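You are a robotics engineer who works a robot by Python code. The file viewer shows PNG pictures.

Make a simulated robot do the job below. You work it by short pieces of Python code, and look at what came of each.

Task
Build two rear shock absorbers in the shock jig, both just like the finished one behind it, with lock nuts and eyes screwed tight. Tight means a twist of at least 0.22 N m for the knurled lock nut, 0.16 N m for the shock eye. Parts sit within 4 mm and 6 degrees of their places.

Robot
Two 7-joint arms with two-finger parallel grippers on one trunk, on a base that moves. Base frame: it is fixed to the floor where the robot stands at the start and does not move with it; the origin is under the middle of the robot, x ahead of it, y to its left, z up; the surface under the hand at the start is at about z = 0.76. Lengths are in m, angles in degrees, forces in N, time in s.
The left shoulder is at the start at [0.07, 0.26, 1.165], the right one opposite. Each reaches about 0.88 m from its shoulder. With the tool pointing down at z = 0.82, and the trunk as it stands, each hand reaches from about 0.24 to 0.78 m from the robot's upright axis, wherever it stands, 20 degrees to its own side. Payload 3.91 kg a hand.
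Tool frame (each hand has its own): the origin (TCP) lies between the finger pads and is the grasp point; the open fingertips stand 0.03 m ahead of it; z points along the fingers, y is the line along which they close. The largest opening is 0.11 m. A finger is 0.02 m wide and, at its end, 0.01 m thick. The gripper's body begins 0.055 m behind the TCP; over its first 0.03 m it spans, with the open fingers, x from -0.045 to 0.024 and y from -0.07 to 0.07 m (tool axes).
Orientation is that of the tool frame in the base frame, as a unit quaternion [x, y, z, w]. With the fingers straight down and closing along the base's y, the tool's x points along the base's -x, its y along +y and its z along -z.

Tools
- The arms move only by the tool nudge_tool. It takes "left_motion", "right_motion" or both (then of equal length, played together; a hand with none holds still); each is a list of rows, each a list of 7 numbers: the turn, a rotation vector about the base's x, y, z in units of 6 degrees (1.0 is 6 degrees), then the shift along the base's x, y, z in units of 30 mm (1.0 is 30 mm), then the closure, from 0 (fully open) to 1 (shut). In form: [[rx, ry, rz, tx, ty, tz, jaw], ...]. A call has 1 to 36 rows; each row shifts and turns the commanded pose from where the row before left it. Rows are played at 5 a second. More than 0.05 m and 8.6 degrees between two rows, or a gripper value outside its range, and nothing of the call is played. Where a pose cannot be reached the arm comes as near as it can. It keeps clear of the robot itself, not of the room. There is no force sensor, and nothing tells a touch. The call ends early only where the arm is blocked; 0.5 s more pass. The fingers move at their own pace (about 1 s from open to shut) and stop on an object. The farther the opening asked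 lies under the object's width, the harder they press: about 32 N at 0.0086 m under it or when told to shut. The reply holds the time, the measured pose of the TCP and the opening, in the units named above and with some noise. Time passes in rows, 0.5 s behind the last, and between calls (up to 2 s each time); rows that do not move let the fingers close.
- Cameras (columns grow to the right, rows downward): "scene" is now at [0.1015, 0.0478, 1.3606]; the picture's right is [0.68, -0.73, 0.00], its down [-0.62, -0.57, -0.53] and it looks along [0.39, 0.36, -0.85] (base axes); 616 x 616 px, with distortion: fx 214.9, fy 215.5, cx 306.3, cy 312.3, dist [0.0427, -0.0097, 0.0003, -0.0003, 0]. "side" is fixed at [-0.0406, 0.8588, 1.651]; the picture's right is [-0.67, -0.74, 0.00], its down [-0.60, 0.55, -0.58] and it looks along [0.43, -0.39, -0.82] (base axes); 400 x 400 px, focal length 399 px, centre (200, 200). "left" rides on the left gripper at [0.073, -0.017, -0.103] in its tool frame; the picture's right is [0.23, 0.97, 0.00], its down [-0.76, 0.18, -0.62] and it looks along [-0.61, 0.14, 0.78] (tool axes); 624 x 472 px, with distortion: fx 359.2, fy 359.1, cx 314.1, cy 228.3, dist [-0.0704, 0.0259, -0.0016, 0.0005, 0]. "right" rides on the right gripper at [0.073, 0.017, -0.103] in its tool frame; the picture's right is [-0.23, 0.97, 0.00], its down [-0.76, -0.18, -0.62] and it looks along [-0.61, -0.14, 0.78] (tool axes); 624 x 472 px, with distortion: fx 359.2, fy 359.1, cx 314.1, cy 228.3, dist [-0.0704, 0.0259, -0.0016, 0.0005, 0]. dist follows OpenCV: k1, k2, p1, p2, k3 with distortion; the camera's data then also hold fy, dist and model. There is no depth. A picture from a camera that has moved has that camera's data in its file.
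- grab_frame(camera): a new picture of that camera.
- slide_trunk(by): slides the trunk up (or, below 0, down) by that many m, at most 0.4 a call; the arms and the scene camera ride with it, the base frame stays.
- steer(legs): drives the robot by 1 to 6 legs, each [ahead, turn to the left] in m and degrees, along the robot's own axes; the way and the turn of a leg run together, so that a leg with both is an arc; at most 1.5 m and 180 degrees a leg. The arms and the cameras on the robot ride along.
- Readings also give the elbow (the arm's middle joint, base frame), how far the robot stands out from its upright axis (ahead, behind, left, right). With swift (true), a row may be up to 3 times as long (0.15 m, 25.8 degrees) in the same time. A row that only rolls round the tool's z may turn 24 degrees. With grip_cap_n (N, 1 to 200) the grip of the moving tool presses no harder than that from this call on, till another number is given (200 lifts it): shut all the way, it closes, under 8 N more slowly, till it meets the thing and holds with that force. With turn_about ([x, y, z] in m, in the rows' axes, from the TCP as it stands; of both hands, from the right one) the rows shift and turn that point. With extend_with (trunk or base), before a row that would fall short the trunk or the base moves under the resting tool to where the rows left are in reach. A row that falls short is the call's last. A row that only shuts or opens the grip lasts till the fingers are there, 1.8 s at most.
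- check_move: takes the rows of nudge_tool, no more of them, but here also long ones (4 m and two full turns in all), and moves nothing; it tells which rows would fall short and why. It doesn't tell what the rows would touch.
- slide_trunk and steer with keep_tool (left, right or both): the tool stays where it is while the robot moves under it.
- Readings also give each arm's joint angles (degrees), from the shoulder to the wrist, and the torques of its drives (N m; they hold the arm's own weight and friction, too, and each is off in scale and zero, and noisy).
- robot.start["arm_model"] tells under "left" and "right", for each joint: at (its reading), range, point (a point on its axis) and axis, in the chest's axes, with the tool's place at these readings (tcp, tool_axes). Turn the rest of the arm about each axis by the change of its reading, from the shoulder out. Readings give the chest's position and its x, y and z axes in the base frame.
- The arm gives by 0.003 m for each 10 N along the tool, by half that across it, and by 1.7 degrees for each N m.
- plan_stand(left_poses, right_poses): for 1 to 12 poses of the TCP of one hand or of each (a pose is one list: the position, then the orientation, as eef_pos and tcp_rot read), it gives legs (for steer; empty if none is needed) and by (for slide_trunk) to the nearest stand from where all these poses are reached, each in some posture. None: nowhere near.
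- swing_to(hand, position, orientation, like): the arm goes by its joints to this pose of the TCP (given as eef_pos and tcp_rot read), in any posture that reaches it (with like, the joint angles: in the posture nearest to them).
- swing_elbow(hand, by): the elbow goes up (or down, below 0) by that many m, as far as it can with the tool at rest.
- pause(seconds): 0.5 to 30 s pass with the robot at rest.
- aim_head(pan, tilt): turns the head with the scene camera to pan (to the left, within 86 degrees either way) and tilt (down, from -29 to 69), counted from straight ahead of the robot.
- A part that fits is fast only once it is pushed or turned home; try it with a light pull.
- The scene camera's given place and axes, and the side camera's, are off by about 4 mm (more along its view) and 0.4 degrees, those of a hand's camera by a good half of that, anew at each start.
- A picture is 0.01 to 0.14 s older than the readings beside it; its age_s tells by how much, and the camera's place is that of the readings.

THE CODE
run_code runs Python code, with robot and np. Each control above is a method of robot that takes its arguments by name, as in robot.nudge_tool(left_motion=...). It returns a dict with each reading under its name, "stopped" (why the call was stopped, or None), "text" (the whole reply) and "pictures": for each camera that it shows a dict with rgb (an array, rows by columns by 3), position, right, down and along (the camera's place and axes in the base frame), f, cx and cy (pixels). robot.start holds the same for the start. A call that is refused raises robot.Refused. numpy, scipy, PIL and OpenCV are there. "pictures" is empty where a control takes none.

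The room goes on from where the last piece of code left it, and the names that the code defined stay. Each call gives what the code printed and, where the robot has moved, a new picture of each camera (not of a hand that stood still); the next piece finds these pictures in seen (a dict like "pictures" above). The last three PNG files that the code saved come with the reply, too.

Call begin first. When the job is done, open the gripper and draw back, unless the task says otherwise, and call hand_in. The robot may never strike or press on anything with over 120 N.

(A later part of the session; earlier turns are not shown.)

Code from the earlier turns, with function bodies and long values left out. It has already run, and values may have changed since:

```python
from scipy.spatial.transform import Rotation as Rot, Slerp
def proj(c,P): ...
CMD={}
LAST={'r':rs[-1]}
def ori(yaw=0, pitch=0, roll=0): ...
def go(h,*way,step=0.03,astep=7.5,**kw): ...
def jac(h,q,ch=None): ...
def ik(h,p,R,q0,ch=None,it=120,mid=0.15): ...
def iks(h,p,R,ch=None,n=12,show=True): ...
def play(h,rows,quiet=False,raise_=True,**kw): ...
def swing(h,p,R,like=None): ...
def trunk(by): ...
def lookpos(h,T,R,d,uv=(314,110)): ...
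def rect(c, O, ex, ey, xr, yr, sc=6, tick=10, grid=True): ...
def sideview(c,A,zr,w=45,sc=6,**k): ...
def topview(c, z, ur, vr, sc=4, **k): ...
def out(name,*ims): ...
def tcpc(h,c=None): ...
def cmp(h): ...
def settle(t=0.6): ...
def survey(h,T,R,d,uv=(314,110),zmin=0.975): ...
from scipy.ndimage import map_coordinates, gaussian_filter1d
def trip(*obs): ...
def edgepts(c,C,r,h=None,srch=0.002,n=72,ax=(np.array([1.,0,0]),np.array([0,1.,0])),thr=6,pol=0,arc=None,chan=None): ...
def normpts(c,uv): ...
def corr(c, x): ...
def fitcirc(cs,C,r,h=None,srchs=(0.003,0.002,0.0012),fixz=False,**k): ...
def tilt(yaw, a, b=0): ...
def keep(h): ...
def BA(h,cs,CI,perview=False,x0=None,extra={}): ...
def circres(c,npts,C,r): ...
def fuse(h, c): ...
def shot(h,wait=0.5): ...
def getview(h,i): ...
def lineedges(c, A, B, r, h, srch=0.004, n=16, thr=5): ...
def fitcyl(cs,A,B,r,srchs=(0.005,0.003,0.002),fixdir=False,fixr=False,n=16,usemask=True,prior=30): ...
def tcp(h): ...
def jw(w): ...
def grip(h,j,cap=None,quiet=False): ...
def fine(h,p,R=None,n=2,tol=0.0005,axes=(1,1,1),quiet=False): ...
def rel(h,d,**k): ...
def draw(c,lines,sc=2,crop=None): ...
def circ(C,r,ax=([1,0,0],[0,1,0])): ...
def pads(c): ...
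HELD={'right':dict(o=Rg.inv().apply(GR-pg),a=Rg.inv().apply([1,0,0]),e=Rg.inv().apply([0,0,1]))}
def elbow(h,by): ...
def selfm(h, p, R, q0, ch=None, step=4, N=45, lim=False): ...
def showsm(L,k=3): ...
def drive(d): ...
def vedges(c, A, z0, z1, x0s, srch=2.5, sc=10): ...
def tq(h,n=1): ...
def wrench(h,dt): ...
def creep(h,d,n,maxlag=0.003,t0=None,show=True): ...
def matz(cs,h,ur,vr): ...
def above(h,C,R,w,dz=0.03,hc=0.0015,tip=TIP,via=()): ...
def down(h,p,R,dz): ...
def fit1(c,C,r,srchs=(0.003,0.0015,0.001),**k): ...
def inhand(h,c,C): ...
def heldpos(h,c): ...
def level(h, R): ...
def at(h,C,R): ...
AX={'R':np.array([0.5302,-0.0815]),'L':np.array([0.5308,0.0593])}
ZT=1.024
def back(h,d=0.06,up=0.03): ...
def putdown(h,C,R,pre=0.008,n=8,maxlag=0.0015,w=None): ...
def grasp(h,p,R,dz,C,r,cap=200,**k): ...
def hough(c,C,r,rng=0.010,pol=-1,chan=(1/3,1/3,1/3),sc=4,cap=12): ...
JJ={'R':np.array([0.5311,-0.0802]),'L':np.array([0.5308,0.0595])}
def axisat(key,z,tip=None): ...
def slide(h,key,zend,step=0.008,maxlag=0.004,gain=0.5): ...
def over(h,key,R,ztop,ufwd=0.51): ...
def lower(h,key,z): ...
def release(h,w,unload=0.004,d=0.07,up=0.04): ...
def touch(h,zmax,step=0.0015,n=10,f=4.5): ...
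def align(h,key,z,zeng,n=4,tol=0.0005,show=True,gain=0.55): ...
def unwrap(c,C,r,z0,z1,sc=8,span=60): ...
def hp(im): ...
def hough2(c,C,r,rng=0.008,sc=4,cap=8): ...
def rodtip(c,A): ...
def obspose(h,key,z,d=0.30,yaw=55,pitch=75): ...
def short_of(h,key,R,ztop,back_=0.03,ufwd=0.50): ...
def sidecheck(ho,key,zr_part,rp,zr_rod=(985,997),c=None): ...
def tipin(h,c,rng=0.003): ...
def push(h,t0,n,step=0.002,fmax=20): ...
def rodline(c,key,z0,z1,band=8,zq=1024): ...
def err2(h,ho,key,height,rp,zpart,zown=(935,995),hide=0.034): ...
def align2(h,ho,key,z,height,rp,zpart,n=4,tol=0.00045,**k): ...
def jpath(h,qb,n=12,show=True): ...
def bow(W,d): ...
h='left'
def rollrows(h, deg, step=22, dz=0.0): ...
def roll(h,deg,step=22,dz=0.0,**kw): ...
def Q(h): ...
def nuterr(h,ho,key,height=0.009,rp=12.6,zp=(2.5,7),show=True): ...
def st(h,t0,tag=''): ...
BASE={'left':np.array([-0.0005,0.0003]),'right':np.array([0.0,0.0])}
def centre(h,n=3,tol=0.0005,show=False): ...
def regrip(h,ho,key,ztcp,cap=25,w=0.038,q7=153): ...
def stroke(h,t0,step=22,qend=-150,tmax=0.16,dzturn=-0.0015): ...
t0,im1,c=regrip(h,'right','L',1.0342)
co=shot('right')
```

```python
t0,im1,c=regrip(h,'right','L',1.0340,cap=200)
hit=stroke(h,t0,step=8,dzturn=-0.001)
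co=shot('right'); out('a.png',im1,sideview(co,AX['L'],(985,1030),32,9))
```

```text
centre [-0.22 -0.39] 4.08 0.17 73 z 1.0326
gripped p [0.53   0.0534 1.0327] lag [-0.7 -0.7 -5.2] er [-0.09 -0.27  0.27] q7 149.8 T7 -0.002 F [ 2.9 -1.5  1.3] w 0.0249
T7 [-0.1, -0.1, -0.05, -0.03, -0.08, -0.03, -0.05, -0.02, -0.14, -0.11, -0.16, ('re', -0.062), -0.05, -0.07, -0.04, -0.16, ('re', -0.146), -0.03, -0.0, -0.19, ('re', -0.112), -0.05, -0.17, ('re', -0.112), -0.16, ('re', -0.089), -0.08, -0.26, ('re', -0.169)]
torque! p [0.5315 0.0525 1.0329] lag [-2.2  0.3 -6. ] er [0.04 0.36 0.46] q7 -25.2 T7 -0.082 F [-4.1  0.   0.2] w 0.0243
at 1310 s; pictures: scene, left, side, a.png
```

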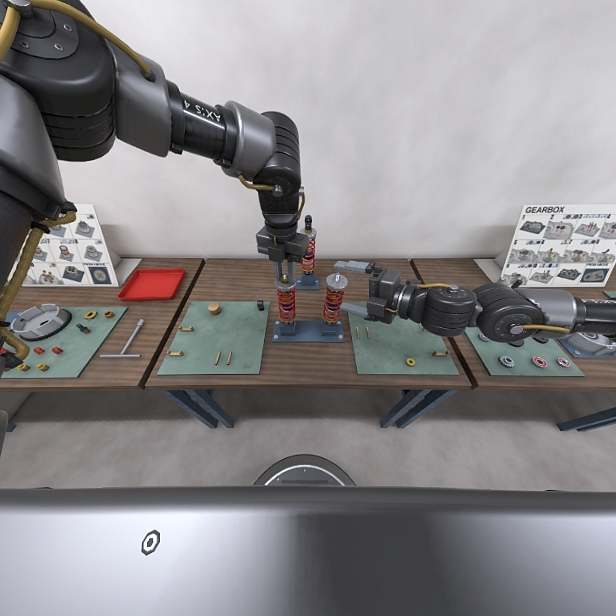

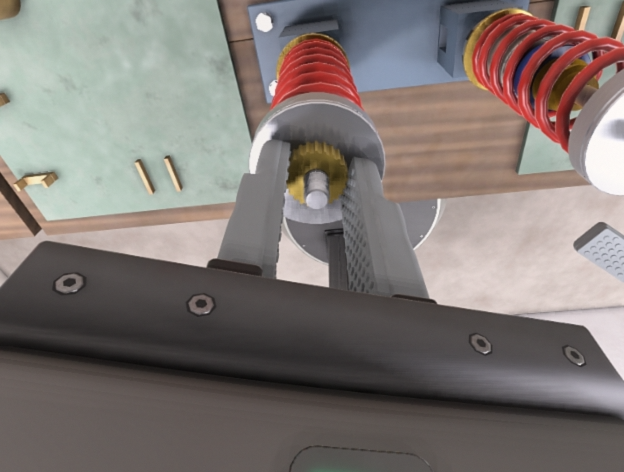

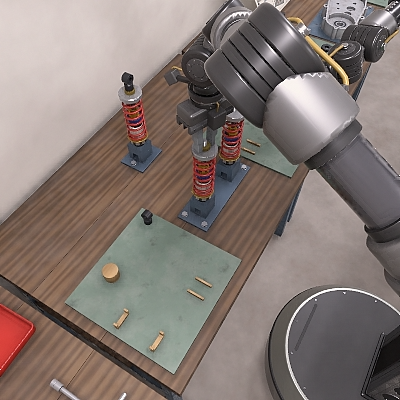

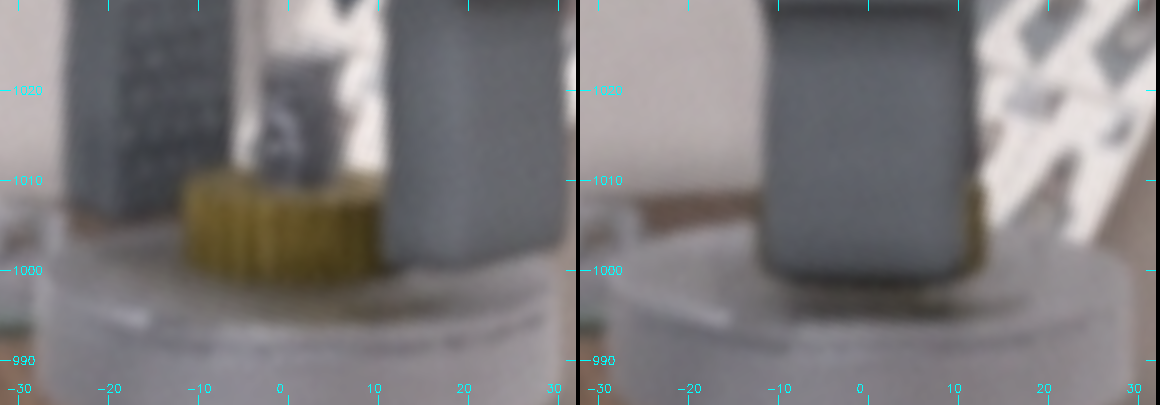

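```python
def knurl(c,h):
    # phase of the knurl in the tool frame, from the top face's rim
    p,R=c['tcp']; C=KN[h]; th=np.radians(np.r_[np.arange(-50,50,0.5),np.arange(130,230,0.5)])
    P=p+R.apply(np.c_[C[0]+0.0124*np.cos(th),C[1]+0.0124*np.sin(th),np.full(len(th),C[2])]); uv=proj(c,P)
    g=map_coordinates(np.asarray(c['rgb']).astype('f4')@np.array([0.5,0.5,-1],'f4'),[uv[:,1],uv[:,0]],order=1); g=g-gaussian_filter1d(g,30)
    z={n:np.sum(g*np.exp(-1j*n*th)) for n in(20,22,24,26,28,30)}; n=24
    return {k:round(abs(v)) for k,v in z.items()},round(float(-np.degrees(np.angle(z[n]))/n),1)
c=shot(h,0); p,R=c['tcp']; KN={h:R.inv().apply(np.r_[p[:2],1.0095]-p)}; KN[h][:2]=BASE[h]; print(KN,knurl(c,h))
ims=[draw(c,[],5,(275,135,360,215))]
for i in range(8):
    roll(h,-5); T1=float(LAST['r'][h+'_joint torques'][6]-t0[6]); T=float(tq(h,4)[6]-t0[6]); c=shot(h,0); er=(CMD[h][1]*c['tcp'][1].inv()).as_rotvec(degrees=True)
    print(i,'T first %.2f avg %.3f'%(T1,T),'er',np.round(er[2],2),'q7',Q(h)[6],'knurl',knurl(c,h)[1],c['w'])
    if i%2: ims.append(draw(c,[],5,(275,135,360,215)))
    if -T>0.33: break
out('a.png',*ims[-4:])
```

```text
{'left': array([-0.0005,  0.0003,  0.0234])} ({20: 649, 22: 313, 24: 636, 26: 906, 28: 233, 30: 364}, 1.3)
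0 T first -0.29 avg -0.188 er 0.32 q7 -29.5 knurl 0.9 0.0243
1 T first -0.36 avg -0.222 er 0.03 q7 -36.2 knurl 1.1 0.0243
2 T first -0.30 avg -0.255 er 0.28 q7 -41.0 knurl 0.7 0.0243
3 T first -0.32 avg -0.213 er 0.29 q7 -45.3 knurl 0.2 0.0243
4 T first -0.43 avg -0.300 er 0.31 q7 -49.8 knurl -0.1 0.0243
5 T first -0.41 avg -0.257 er 0.1 q7 -53.8 knurl 0.4 0.0243
6 T first -0.24 avg -0.178 er 0.33 q7 -61.0 knurl 0.1 0.0243
7 T first -0.44 avg -0.375 er 0.09 q7 -65.1 knurl 1.0 0.0243
at 1327 s; pictures: scene, left, side, a.png
```

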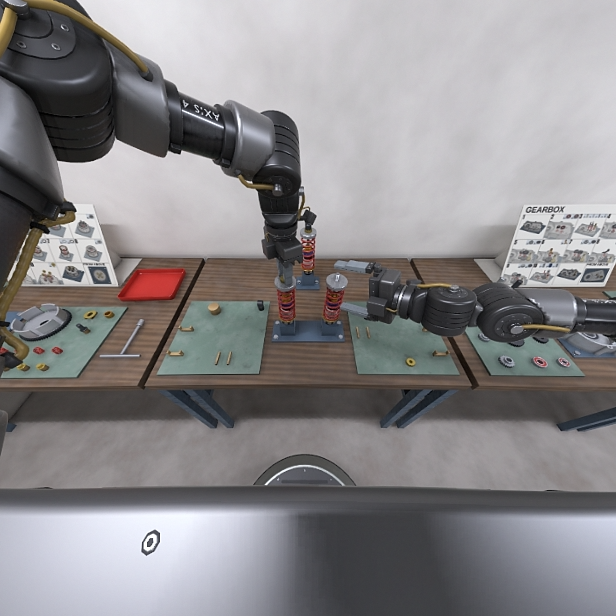

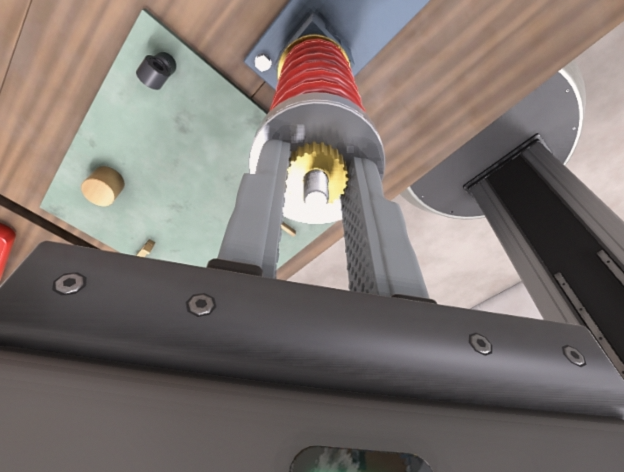

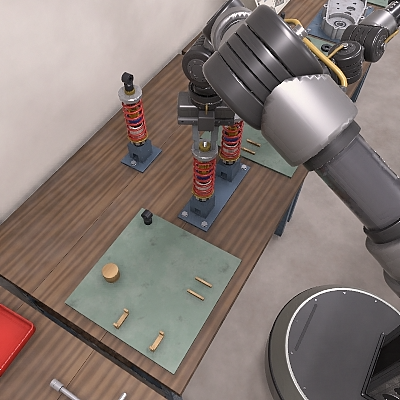

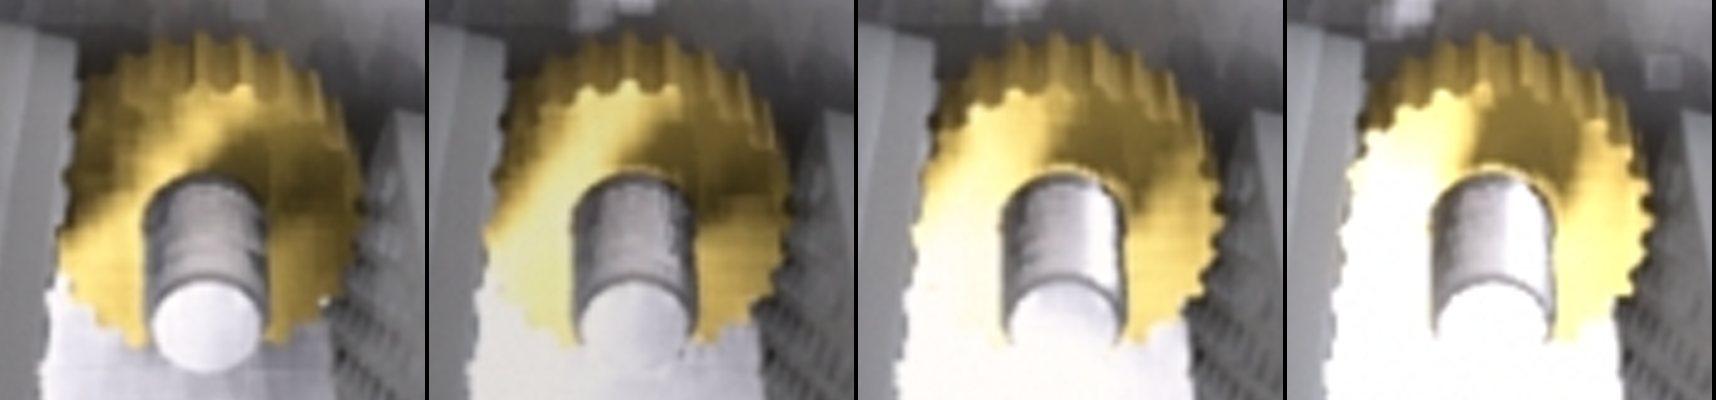

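```python
for i in range(3):
    roll(h,-4); TT=[float(LAST['r'][h+'_joint torques'][6]-t0[6])]
    for k in range(3): settle(0.5); TT.append(float(LAST['r'][h+'_joint torques'][6]-t0[6]))
    c=shot(h,0); er=(CMD[h][1]*c['tcp'][1].inv()).as_rotvec(degrees=True)
    print(i,np.round(TT,2),'er',np.round(er[2],2),'q7',Q(h)[6],'knurl',knurl(c,h)[1],c['w'])
    if -np.mean(TT)>0.42: break
a=draw(c,[],5,(275,135,360,215))
grip(h,jw(0.04)); 
Z=[]
for i in range(5):
    roll(h,-4); Z.append(float(LAST['r'][h+'_joint torques'][6]-t0[6]))
print('free',np.round(Z,2),np.mean(Z))
co=shot('right'); out('a.png',a,sideview(co,AX['L'],(975,1030),35,9))
```

```text
0 [-0.43 -0.24 -0.27 -0.12] er 0.23 q7 -69.1 knurl 0.6 0.0243
1 [-0.53 -0.42 -0.25 -0.26] er 0.08 q7 -72.6 knurl 0.6 0.0243
2 [-0.48 -0.4  -0.29 -0.25] er 0.17 q7 -77.2 knurl -0.3 0.0243
left width 0.0405
free [-0.08 -0.06 -0.06 -0.11 -0.04] -0.07249999999999998
at 1339 s; pictures: scene, left, side, a.png
```

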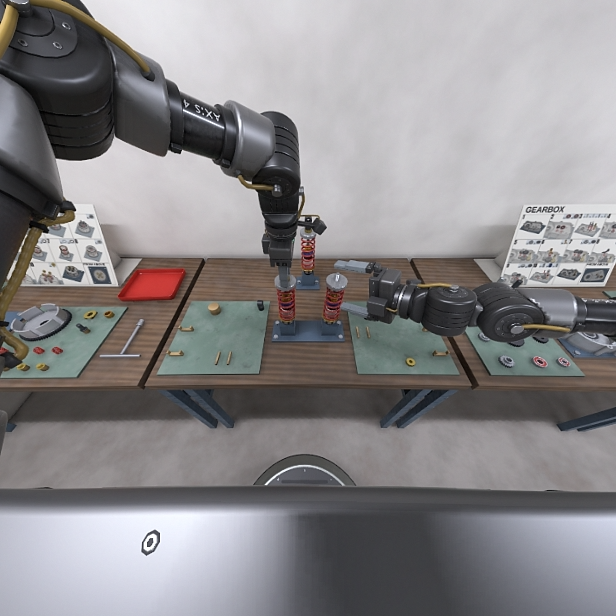

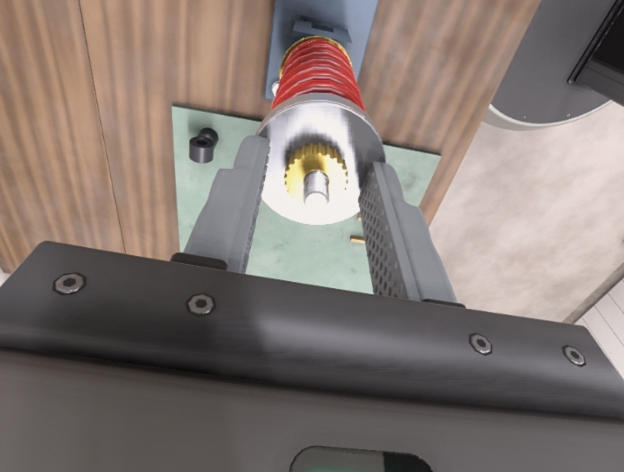

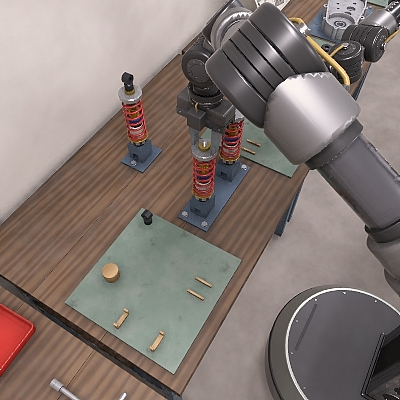

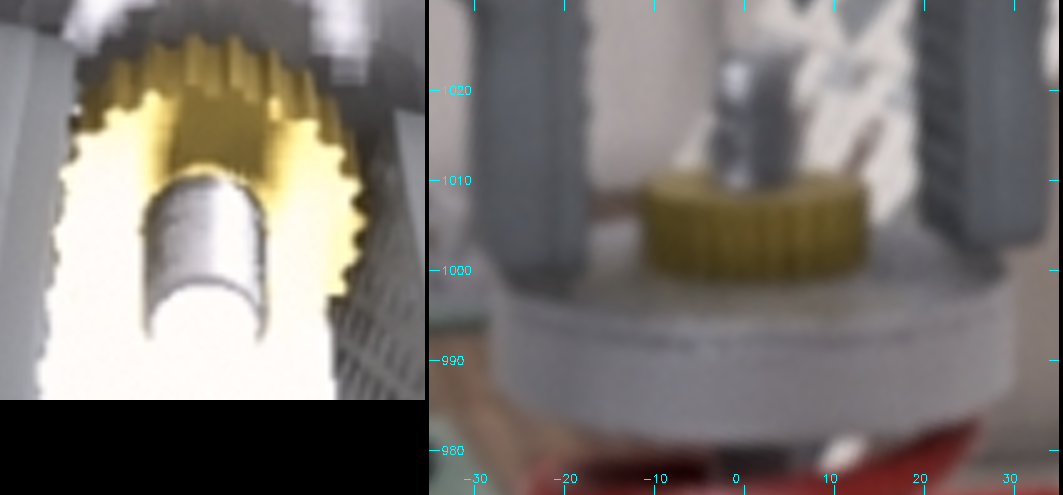

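```python
CMD[h][0]=tcp(h)[0].copy()
rel(h,[0,0,0.02],step=0.007,quiet=True); rel(h,[0,0,0.04],step=0.015,quiet=True)
go(h,(None,ori(165.5)),quiet=True); c=shot(h); cn=c
xt=fit1(c,np.r_[0.531,0.053,ZT],0.004,srchs=(0.0018,0.0008,0.0005),pol=0); print(xt)
Rt=ori(180); PE=np.array([0.632,0.168,0.812])
go(h,([0.58,0.15,1.09],),([0.625,0.175,1.0],Rt),([0.632,0.168,0.89],),step=0.025); c=shot(h)
out('a.png',draw(cn,[circ(xt[0],xt[0][3])],4,(250,50,390,190)),topview(c,0.800,(590,675),(125,210),8),draw(c,[circ([0.632,0.168,0.768],0.0105)],5,(250,20,390,160)))
```

```text
(array([0.5311, 0.0537, 1.024 , 0.0045]), 0.21, 73)
left p [0.6331 0.168  0.8904] err mm [1.1 0.  0.4] rot err [-0.1 -0.3 -0.3] w 0.0405 q [97.0, 3.0, -128.4, 49.1, -63.8, 29.3, -39.3]
at 1348 s; pictures: scene, left, side, a.png
```

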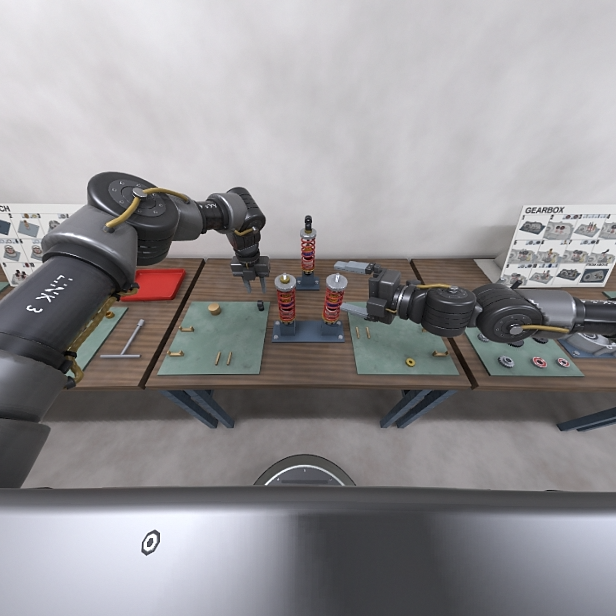

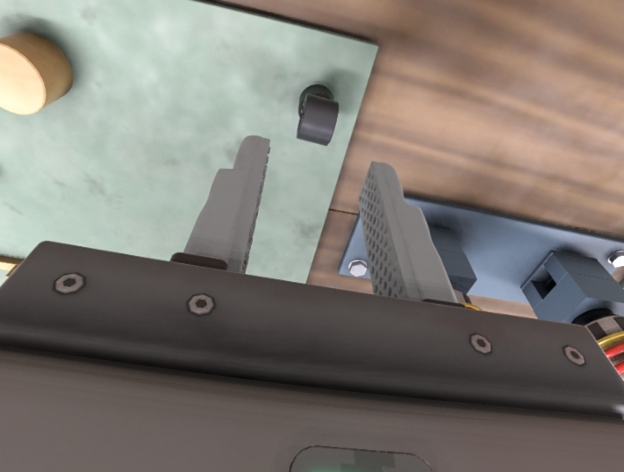

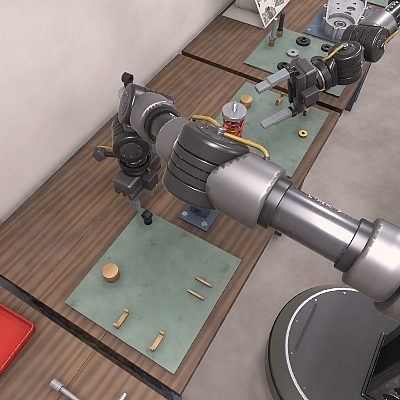

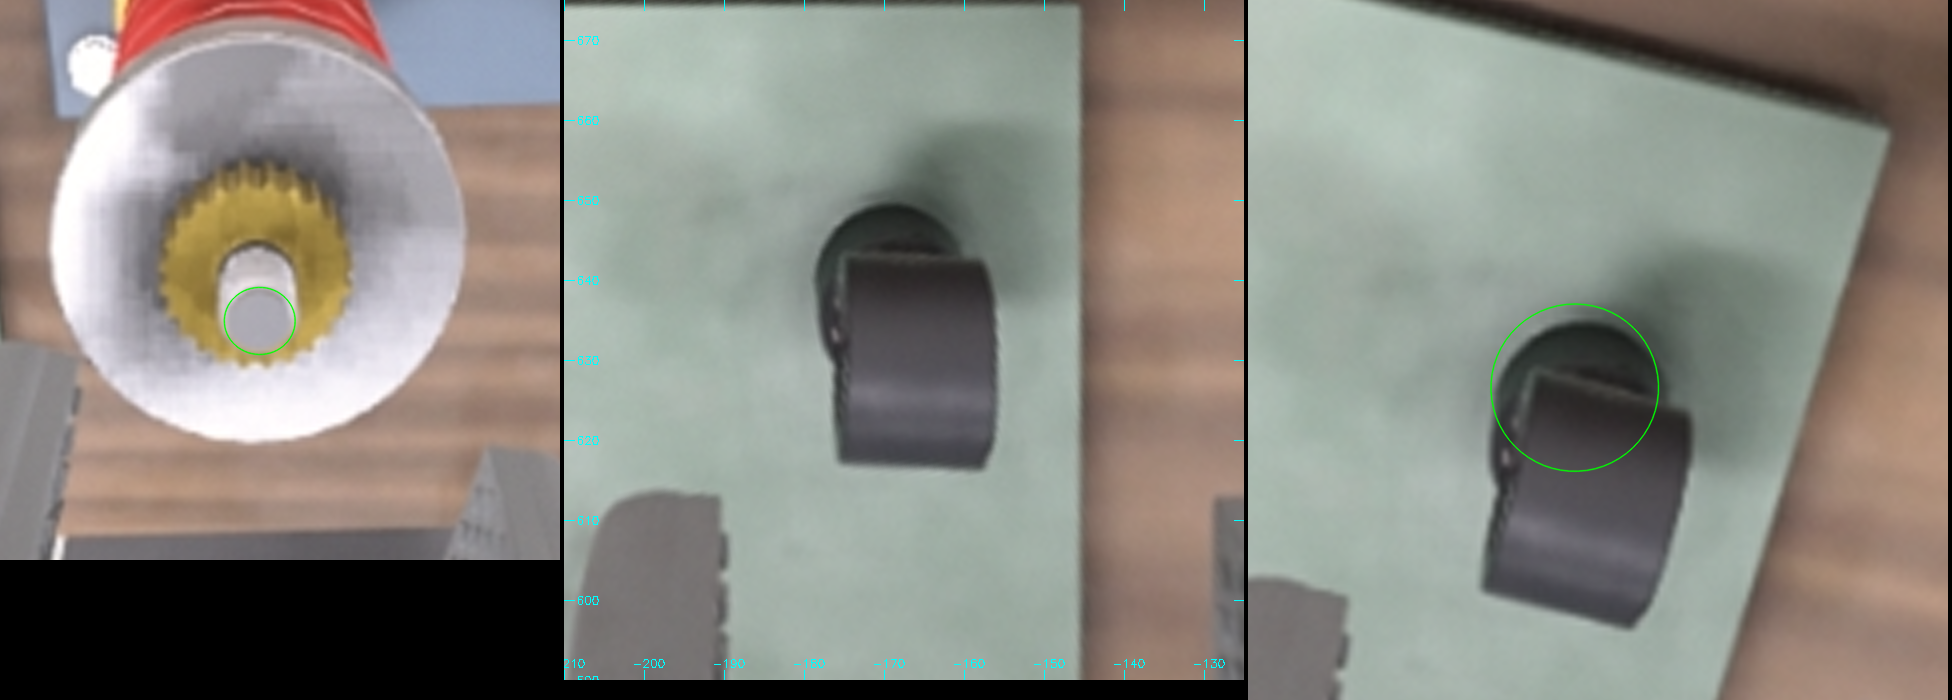

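```python
def eyelines(C,yaw,zc=0.032,rh=0.012,hw=0.009,rn=0.0105,hn=0.018,R=None):
    # C: centre of the neck's bottom face ; yaw: tool yaw whose closing line is the hole axis
    R=R if R is not None else Rot.identity(); a=R.apply(ori(yaw).apply([0,1,0])); z=R.apply([0,0,1]); b=np.cross(a,z); C=np.array(C[:3])
    return [circ(C,rn,(a,b)),circ(C+z*hn,rn,(a,b)),circ(C+z*zc+a*hw,rh,(b,z)),circ(C+z*zc-a*hw,rh,(b,z))]
c1=c
x,md,n=fit1(c1,[0.630,0.167,0.768],0.0105,srchs=(0.0015,0.001),pol=1,arc=(-55,100)); print(x,md,n)
go(h,([0.630,0.167,0.875],ori(262)),quiet=True); c2=shot(h)
x2,md,n=fit1(c2,x,0.0105,srchs=(0.0015,0.001),pol=1,arc=(0,180)); print(x2,md,n)
L=eyelines(np.r_[x[:2],0.768],177.7)
out('a.png',draw(c1,L,8,(280,70,360,160)),draw(c2,L,8,(270,70,360,170)))
```

```text
[0.6295 0.1665 0.768  0.0111] 0.07 73
[0.6305 0.1673 0.768  0.0109] 0.06 72
at 1351 s; pictures: scene, left, side, a.png
```

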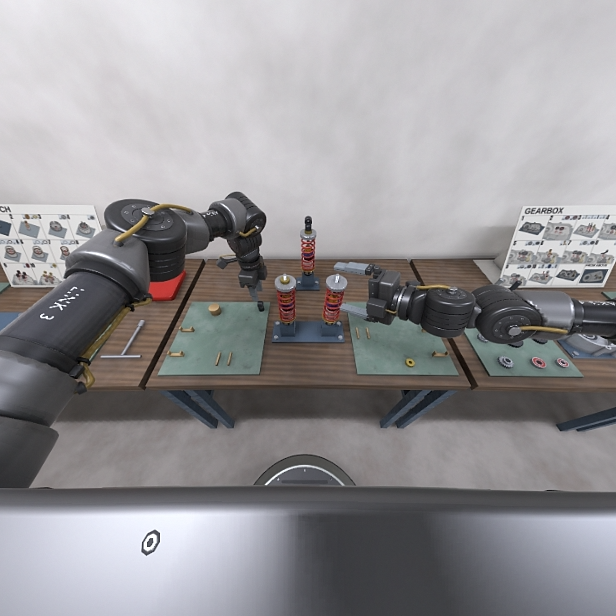

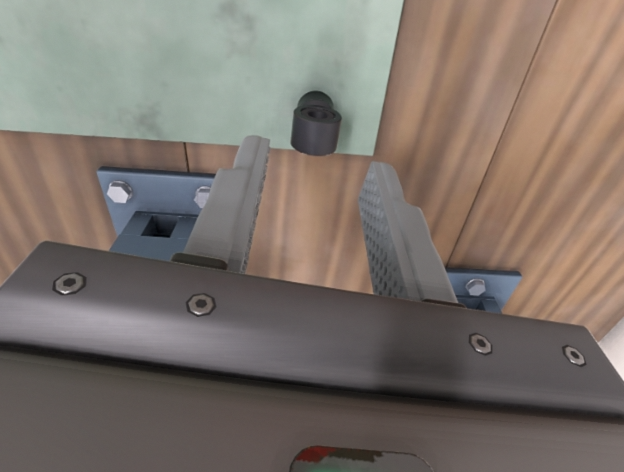

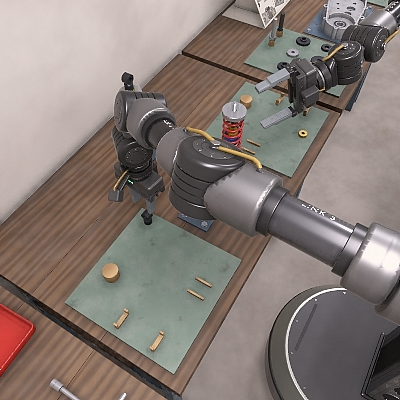

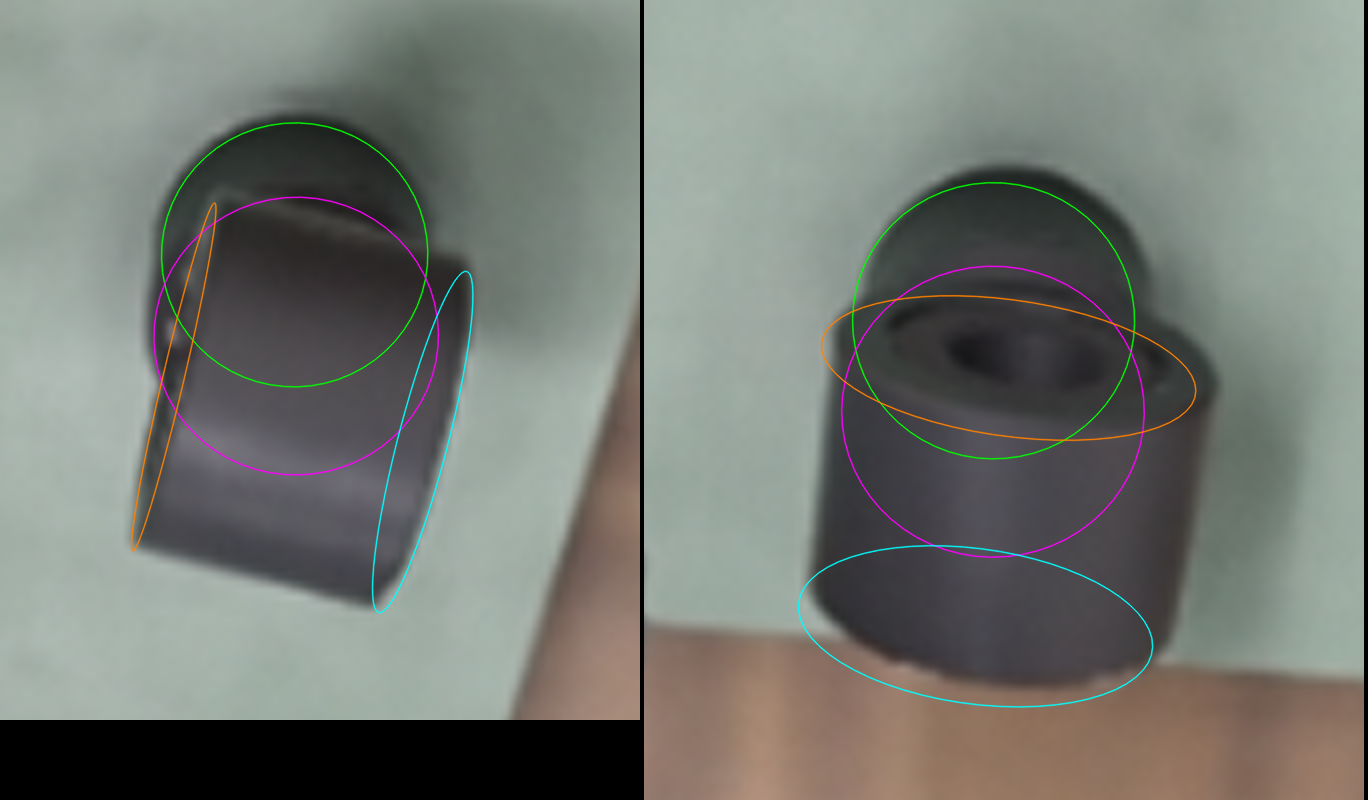

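```python
Rt=ori(177.7); PE=np.array([0.630,0.1669,0.768]); p=np.r_[PE[:2],0.8205]
go(h,(p+[0,0,0.045],Rt,jw(0.036)),quiet=True); fine(h,p+[0,0,0.03],Rt,n=2); down(h,p,Rt,0.03)
for i in range(4):
    c=shot(h); x,md,n=fit1(c,PE,0.011,srchs=(0.0015,0.001),pol=1,arc=(-70,80)); o=inhand(h,c,x)['o']; e=o[:2]-BASE[h]; print(x,md,n,o)
    if np.abs(e).max()<0.0005 or i==3: break
    rel(h,CMD[h][1].apply([e[0]*0.55,e[1]*0.55,0])*[1,1,0],quiet=True)
EK=dict(zc=0.031,rh=0.0122,rn=0.011)
out('a.png',draw(c,eyelines(np.r_[x[:2],0.768],177.7,**EK)+pads(c),6,(250,90,390,240)))
```

```text
left fine: at [0.6304 0.1671 0.8522] left mm [-0.4 -0.2 -1.7] [ 0.23  0.15 -0.19] q [94.4, 2.7, -129.7, 48.5, -60.9, 28.5, -39.9]
left fine: at [0.6304 0.1678 0.8206] left mm [-0.4 -0.9 -0.1] [-0.24 -0.3  -0.2 ] q [88.4, 0.3, -129.3, 40.1, -61.6, 27.9, -44.3]
[0.6313 0.1668 0.768  0.0111] 0.08 73 [0.0008 0.0001 0.0527]
[0.6313 0.1669 0.768  0.011 ] 0.06 73 [0.0008 0.0001 0.0527]
[0.6301 0.1667 0.768  0.011 ] 0.06 73 [-0.     -0.      0.0529]
at 1364 s; pictures: scene, left, side, a.png
```

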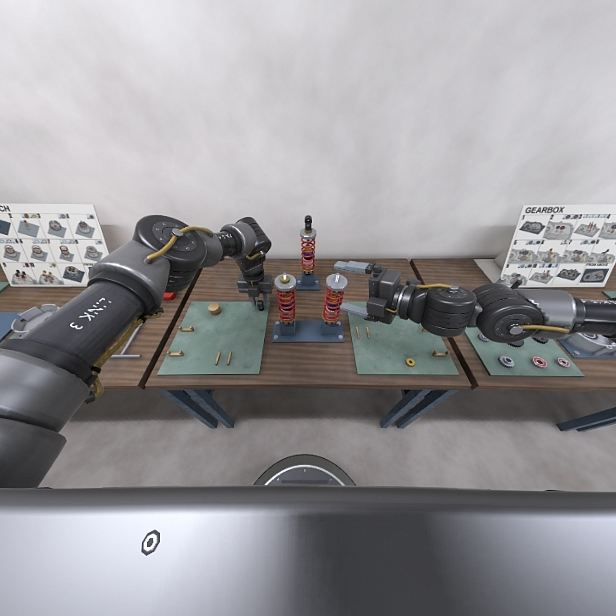

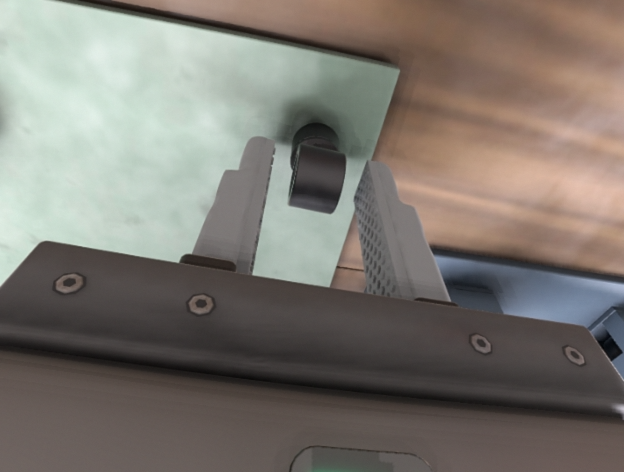

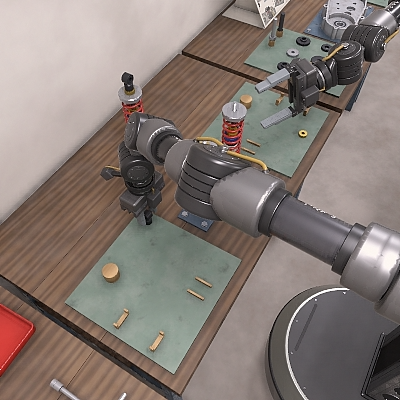

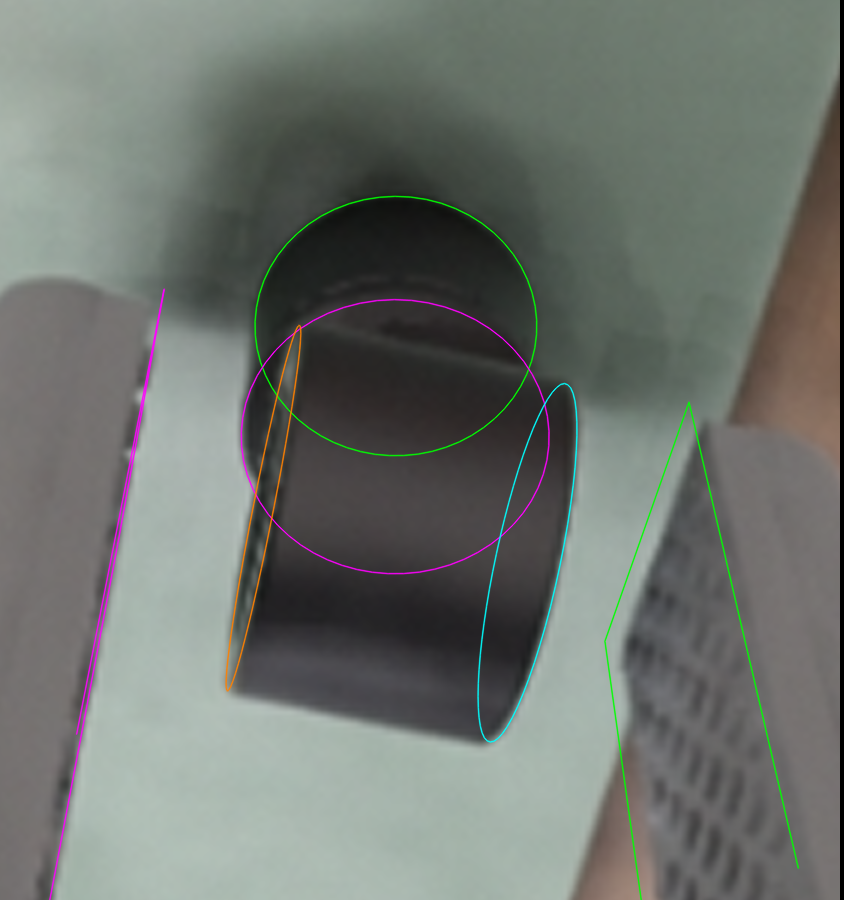

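```python
grip(h,1.0,cap=25); c=shot(h); x,md,n=fit1(c,x,0.011,srchs=(0.0015,0.001),pol=1,arc=(-70,80)); HELD[h]=inhand(h,c,x); print(x,HELD[h])
a=draw(c,eyelines(np.r_[x[:2],0.768],177.7,hn=0.015,**EK)+pads(c),5,(260,100,380,230))
rel(h,[0,0,0.015],step=0.005,quiet=True); rel(h,[0,0.005,0.06],step=0.015,quiet=True)
Rw=Rot.from_euler('x',1.2,degrees=True)*ori(165.5); zz=at(h,np.r_[0.5311,0.0537,1.034],Rw); AX['L']=np.array([0.5311,0.0537])
go(h,([0.61,0.17,1.08],),(zz+[0.01,0.04,0.015],Rw),(zz+[0,0,0.008],),(zz,),step=0.025,quiet=True); fine(h,zz,Rw,n=2)
c=shot(h); co=shot('right',0); C,ax=heldpos(h,c); print(C,ax,Q(h)); b=sideview(co,AX['L'],(990,1080),25,8)
roll(h,180); c2=shot(h); co=shot('right',0); C2,ax=heldpos(h,c2); print(C2,ax,Q(h))
out('a.png',a,draw(c,eyelines(C,165.5,hn=0.015,**EK)+pads(c),5,(260,80,380,230)),b,sideview(co,AX['L'],(990,1080),25,8))
```

```text
left width 0.0182
[0.6293 0.1661 0.768  0.011 ] {'o': array([-0.0005,  0.0004,  0.0528]), 'a': array([-0.0076, -0.0034, -1.    ])}
left fine: at [0.5325 0.0516 1.0871] left mm [-0.8  1.3 -0.3] [-0.38 -0.27 -0.19] q [122.6, -1.8, -120.0, 74.9, -70.8, 39.1, -29.8]
[0.5316 0.0529 1.0344] [-0.0017 -0.0223  0.9997] [ 122.6   -1.8 -120.    74.9  -70.8   39.1  -29.8]
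[0.5321 0.0537 1.0325] [ 0.0194 -0.0315  0.9993] [ 121.9   -1.8 -119.1   73.8  -72.4   39.   148.7]
at 1378 s; pictures: scene, left, side
```

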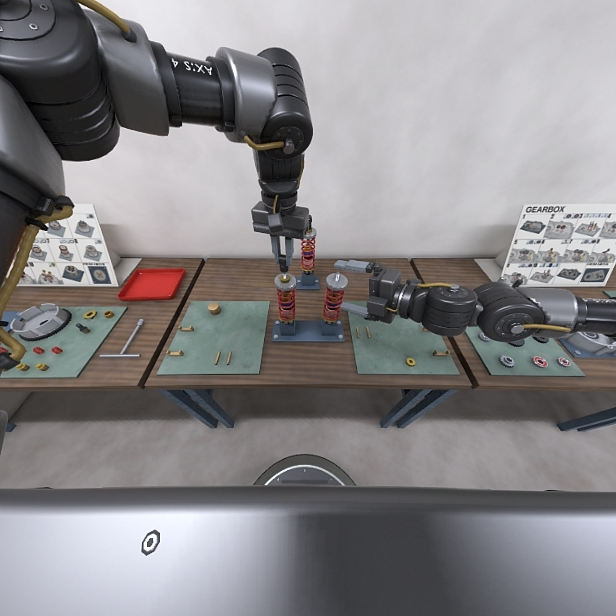

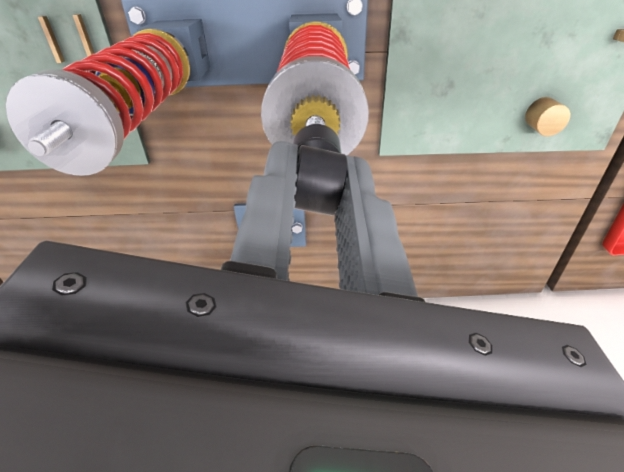

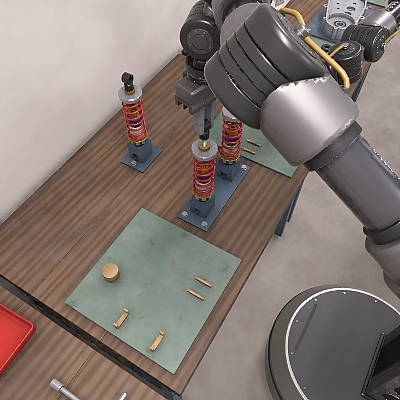

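```python
out('a.png',a,draw(c,eyelines(C,165.5,hn=0.015,**EK)+pads(c),5,(260,80,380,230)))
out('b.png',b,sideview(co,AX['L'],(990,1080),25,8),sideview(c2,AX['L'],(990,1080),25,8))
```

```text
at 1378 s; pictures: a.png, b.png
```

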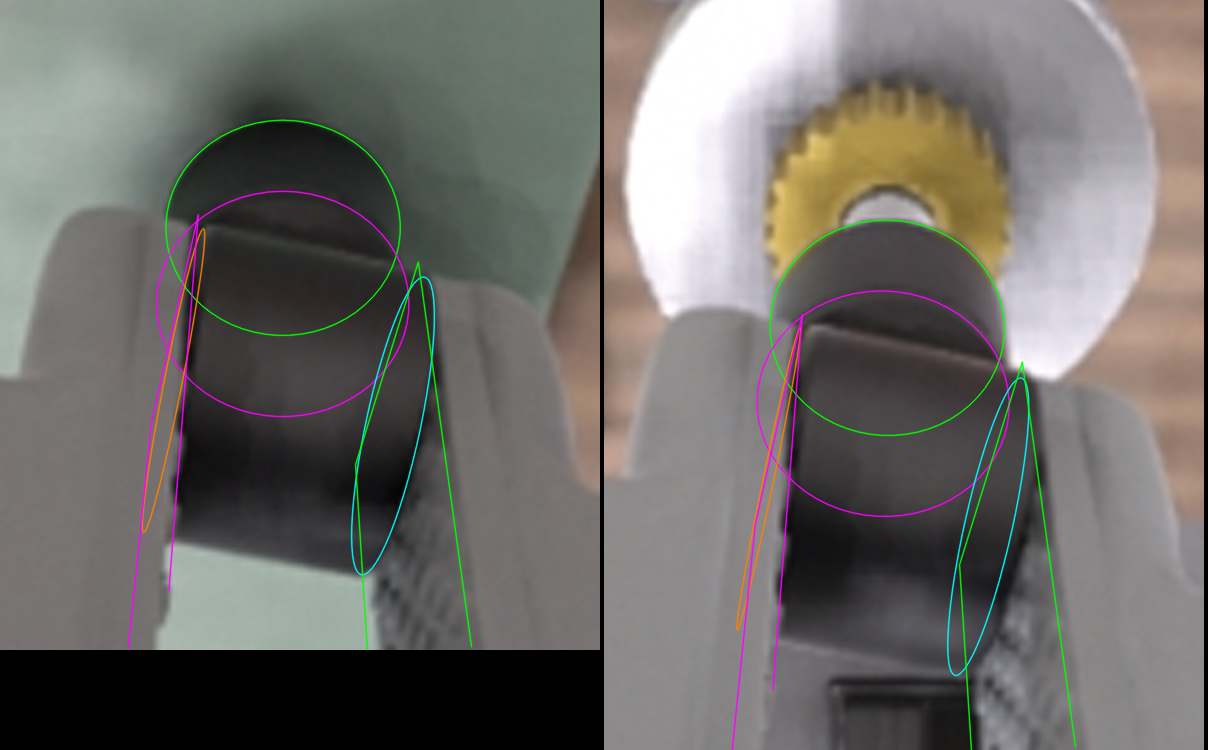

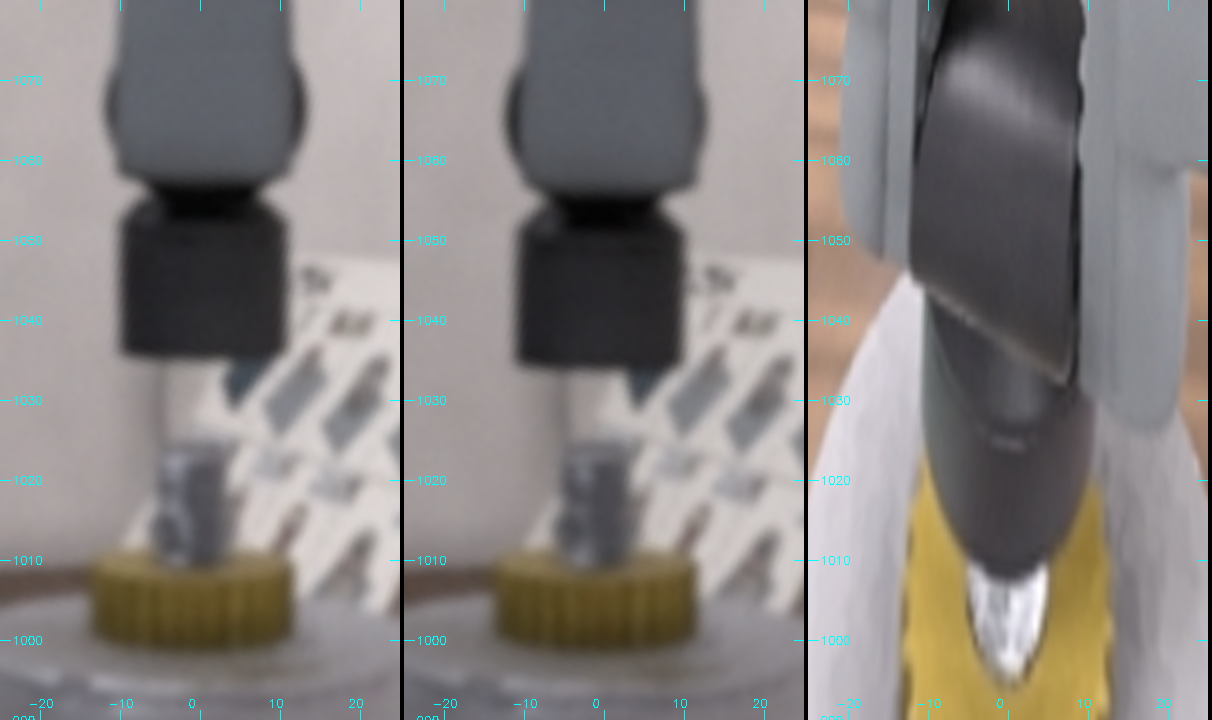

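```python
def eyeerr(h,ho,key,show=True):
    c=shot(h); co=shot(ho,0); B,ax=heldpos(h,c)
    e1,m1,x1=vedges(c,AX[key],990,1003,(-12.7,12.7),2.0); lean=float((AX[key]-JJ[key])@x1[:2])*1e3*0.08
    d1=m1+lean-float((B[:2]-AX[key])@x1[:2])*1e3
    er,mr,x2=vedges(co,AX[key],1001,1008,(-12.7,12.7),2.5); mb=float((B[:2]-AX[key])@x2[:2])*1e3
    ep,mp,_=vedges(co,AX[key],B[2]*1e3+3,B[2]*1e3+14,(mb-11,mb+11),2.5); d2=mr-mp
    er2=vedges(co,AX[key],1013,1021,(-4.6,4.6),2.5)
    d=np.linalg.solve(np.array([x1[:2],x2[:2]]),[d1,d2])
    print('bottom',B,'own',e1,round(d1,2),'obs',er,ep,round(d2,2),'rod',er2[1],'-> e mm',np.round(d,2))
    if show: out('a.png',sideview(c,AX[key],(975,1065),25,8),sideview(co,AX[key],(975,1065),25,8))
    return d*1e-3,B,c,co
rel(h,[-0.0003,0,-0.006],step=0.003,quiet=True)
for i in range(3):
    d,B,c,co=eyeerr(h,'right','L')
    if np.abs(d).max()<0.0005 or np.abs(d).max()>0.003: break
    rel(h,np.r_[d*0.6,-0.0002],quiet=True)
```

```text
bottom [0.5322 0.054  1.0275] own [-14.3  11.4] -0.76 obs [-13.7  11.6] [-10.93  10.07] -0.62 rod -0.2 -> e mm [-0.43  0.74]
bottom [0.5317 0.054  1.0263] own [-13.6  12.1] 0.04 obs [-13.7  11.6] [-11.74   9.56] 0.04 rod -0.2 -> e mm [ 0.03 -0.03]
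at 1380 s; pictures: scene, left, side, a.png
```

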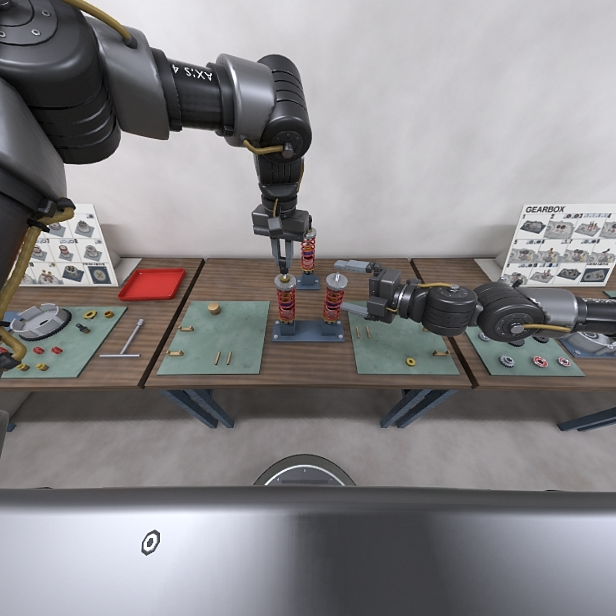

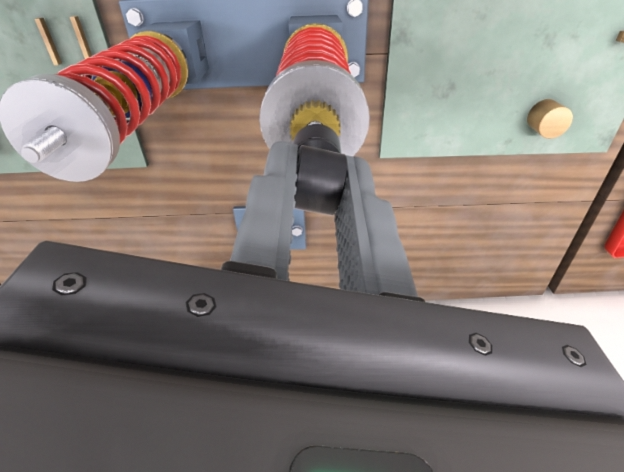

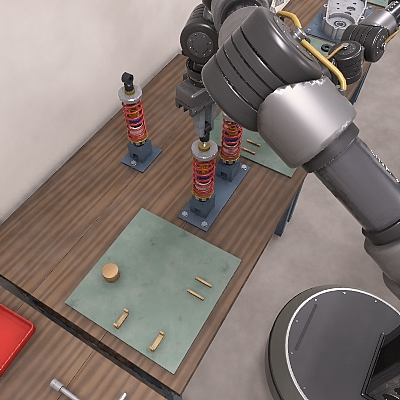

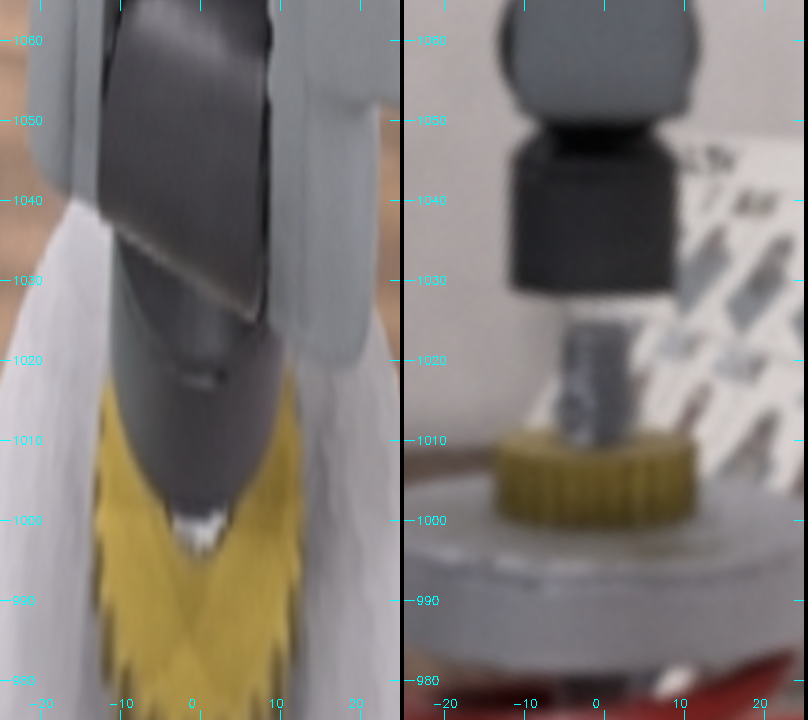

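```python
t0=tq(h,3)
push(h,t0,22,step=0.001,fmax=4.0)
d,B,c,co=eyeerr(h,'right','L')
```

```text
part [0.532  0.0543 1.0261] lag -1.0 F [-1.   1.2  0.6] 0.0182
part [0.5305 0.0544 1.0233] lag 0.8 F [ 3.6 -2.1  1. ] 0.0182
part [0.5306 0.0553 1.023 ] lag 0.1 F [ 0.9 -1.   0.8] 0.0182
part [0.5305 0.0552 1.0231] lag -1.0 F [-1.5  0.4  0.6] 0.0182
part [0.5311 0.0543 1.0214] lag -0.3 F [-1.7  1.  -0.6] 0.0182
part [0.5314 0.0546 1.0216] lag -1.5 F [ 1.  -1.6  0.6] 0.0182
part [0.532  0.0549 1.0193] lag -0.2 F [ 2.5 -1.5  0.4] 0.0182
part [0.5313 0.0547 1.0188] lag -0.7 F [-3.4  2.4 -0.1] 0.0182
part [0.5311 0.0544 1.0173] lag -0.2 F [-1.3  1.1  0.4] 0.0182
part [0.5304 0.0536 1.0169] lag -0.8 F [ 1.4 -0.6  0.8] 0.0182
part [0.5311 0.0541 1.0155] lag -0.4 F [ 1.5 -0.  -0.1] 0.0182
part [0.5315 0.0542 1.0143] lag -0.2 F [ 5.2 -1.7 -0.1] 0.0173
part [0.531  0.0536 1.015 ] lag -1.9 F [0.5 0.6 2. ] 0.0177
part [0.5312 0.0536 1.015 ] lag -2.9 F [1.1 0.6 5. ] 0.0177
bottom [0.5312 0.0536 1.015 ] own [-13.4  13.2] 0.25 obs [-14.1  11.3] [-11.82   9.18] -0.08 rod -0.15 -> e mm [-0.16 -0.26]
at 1389 s; pictures: scene, left, side, a.png
```

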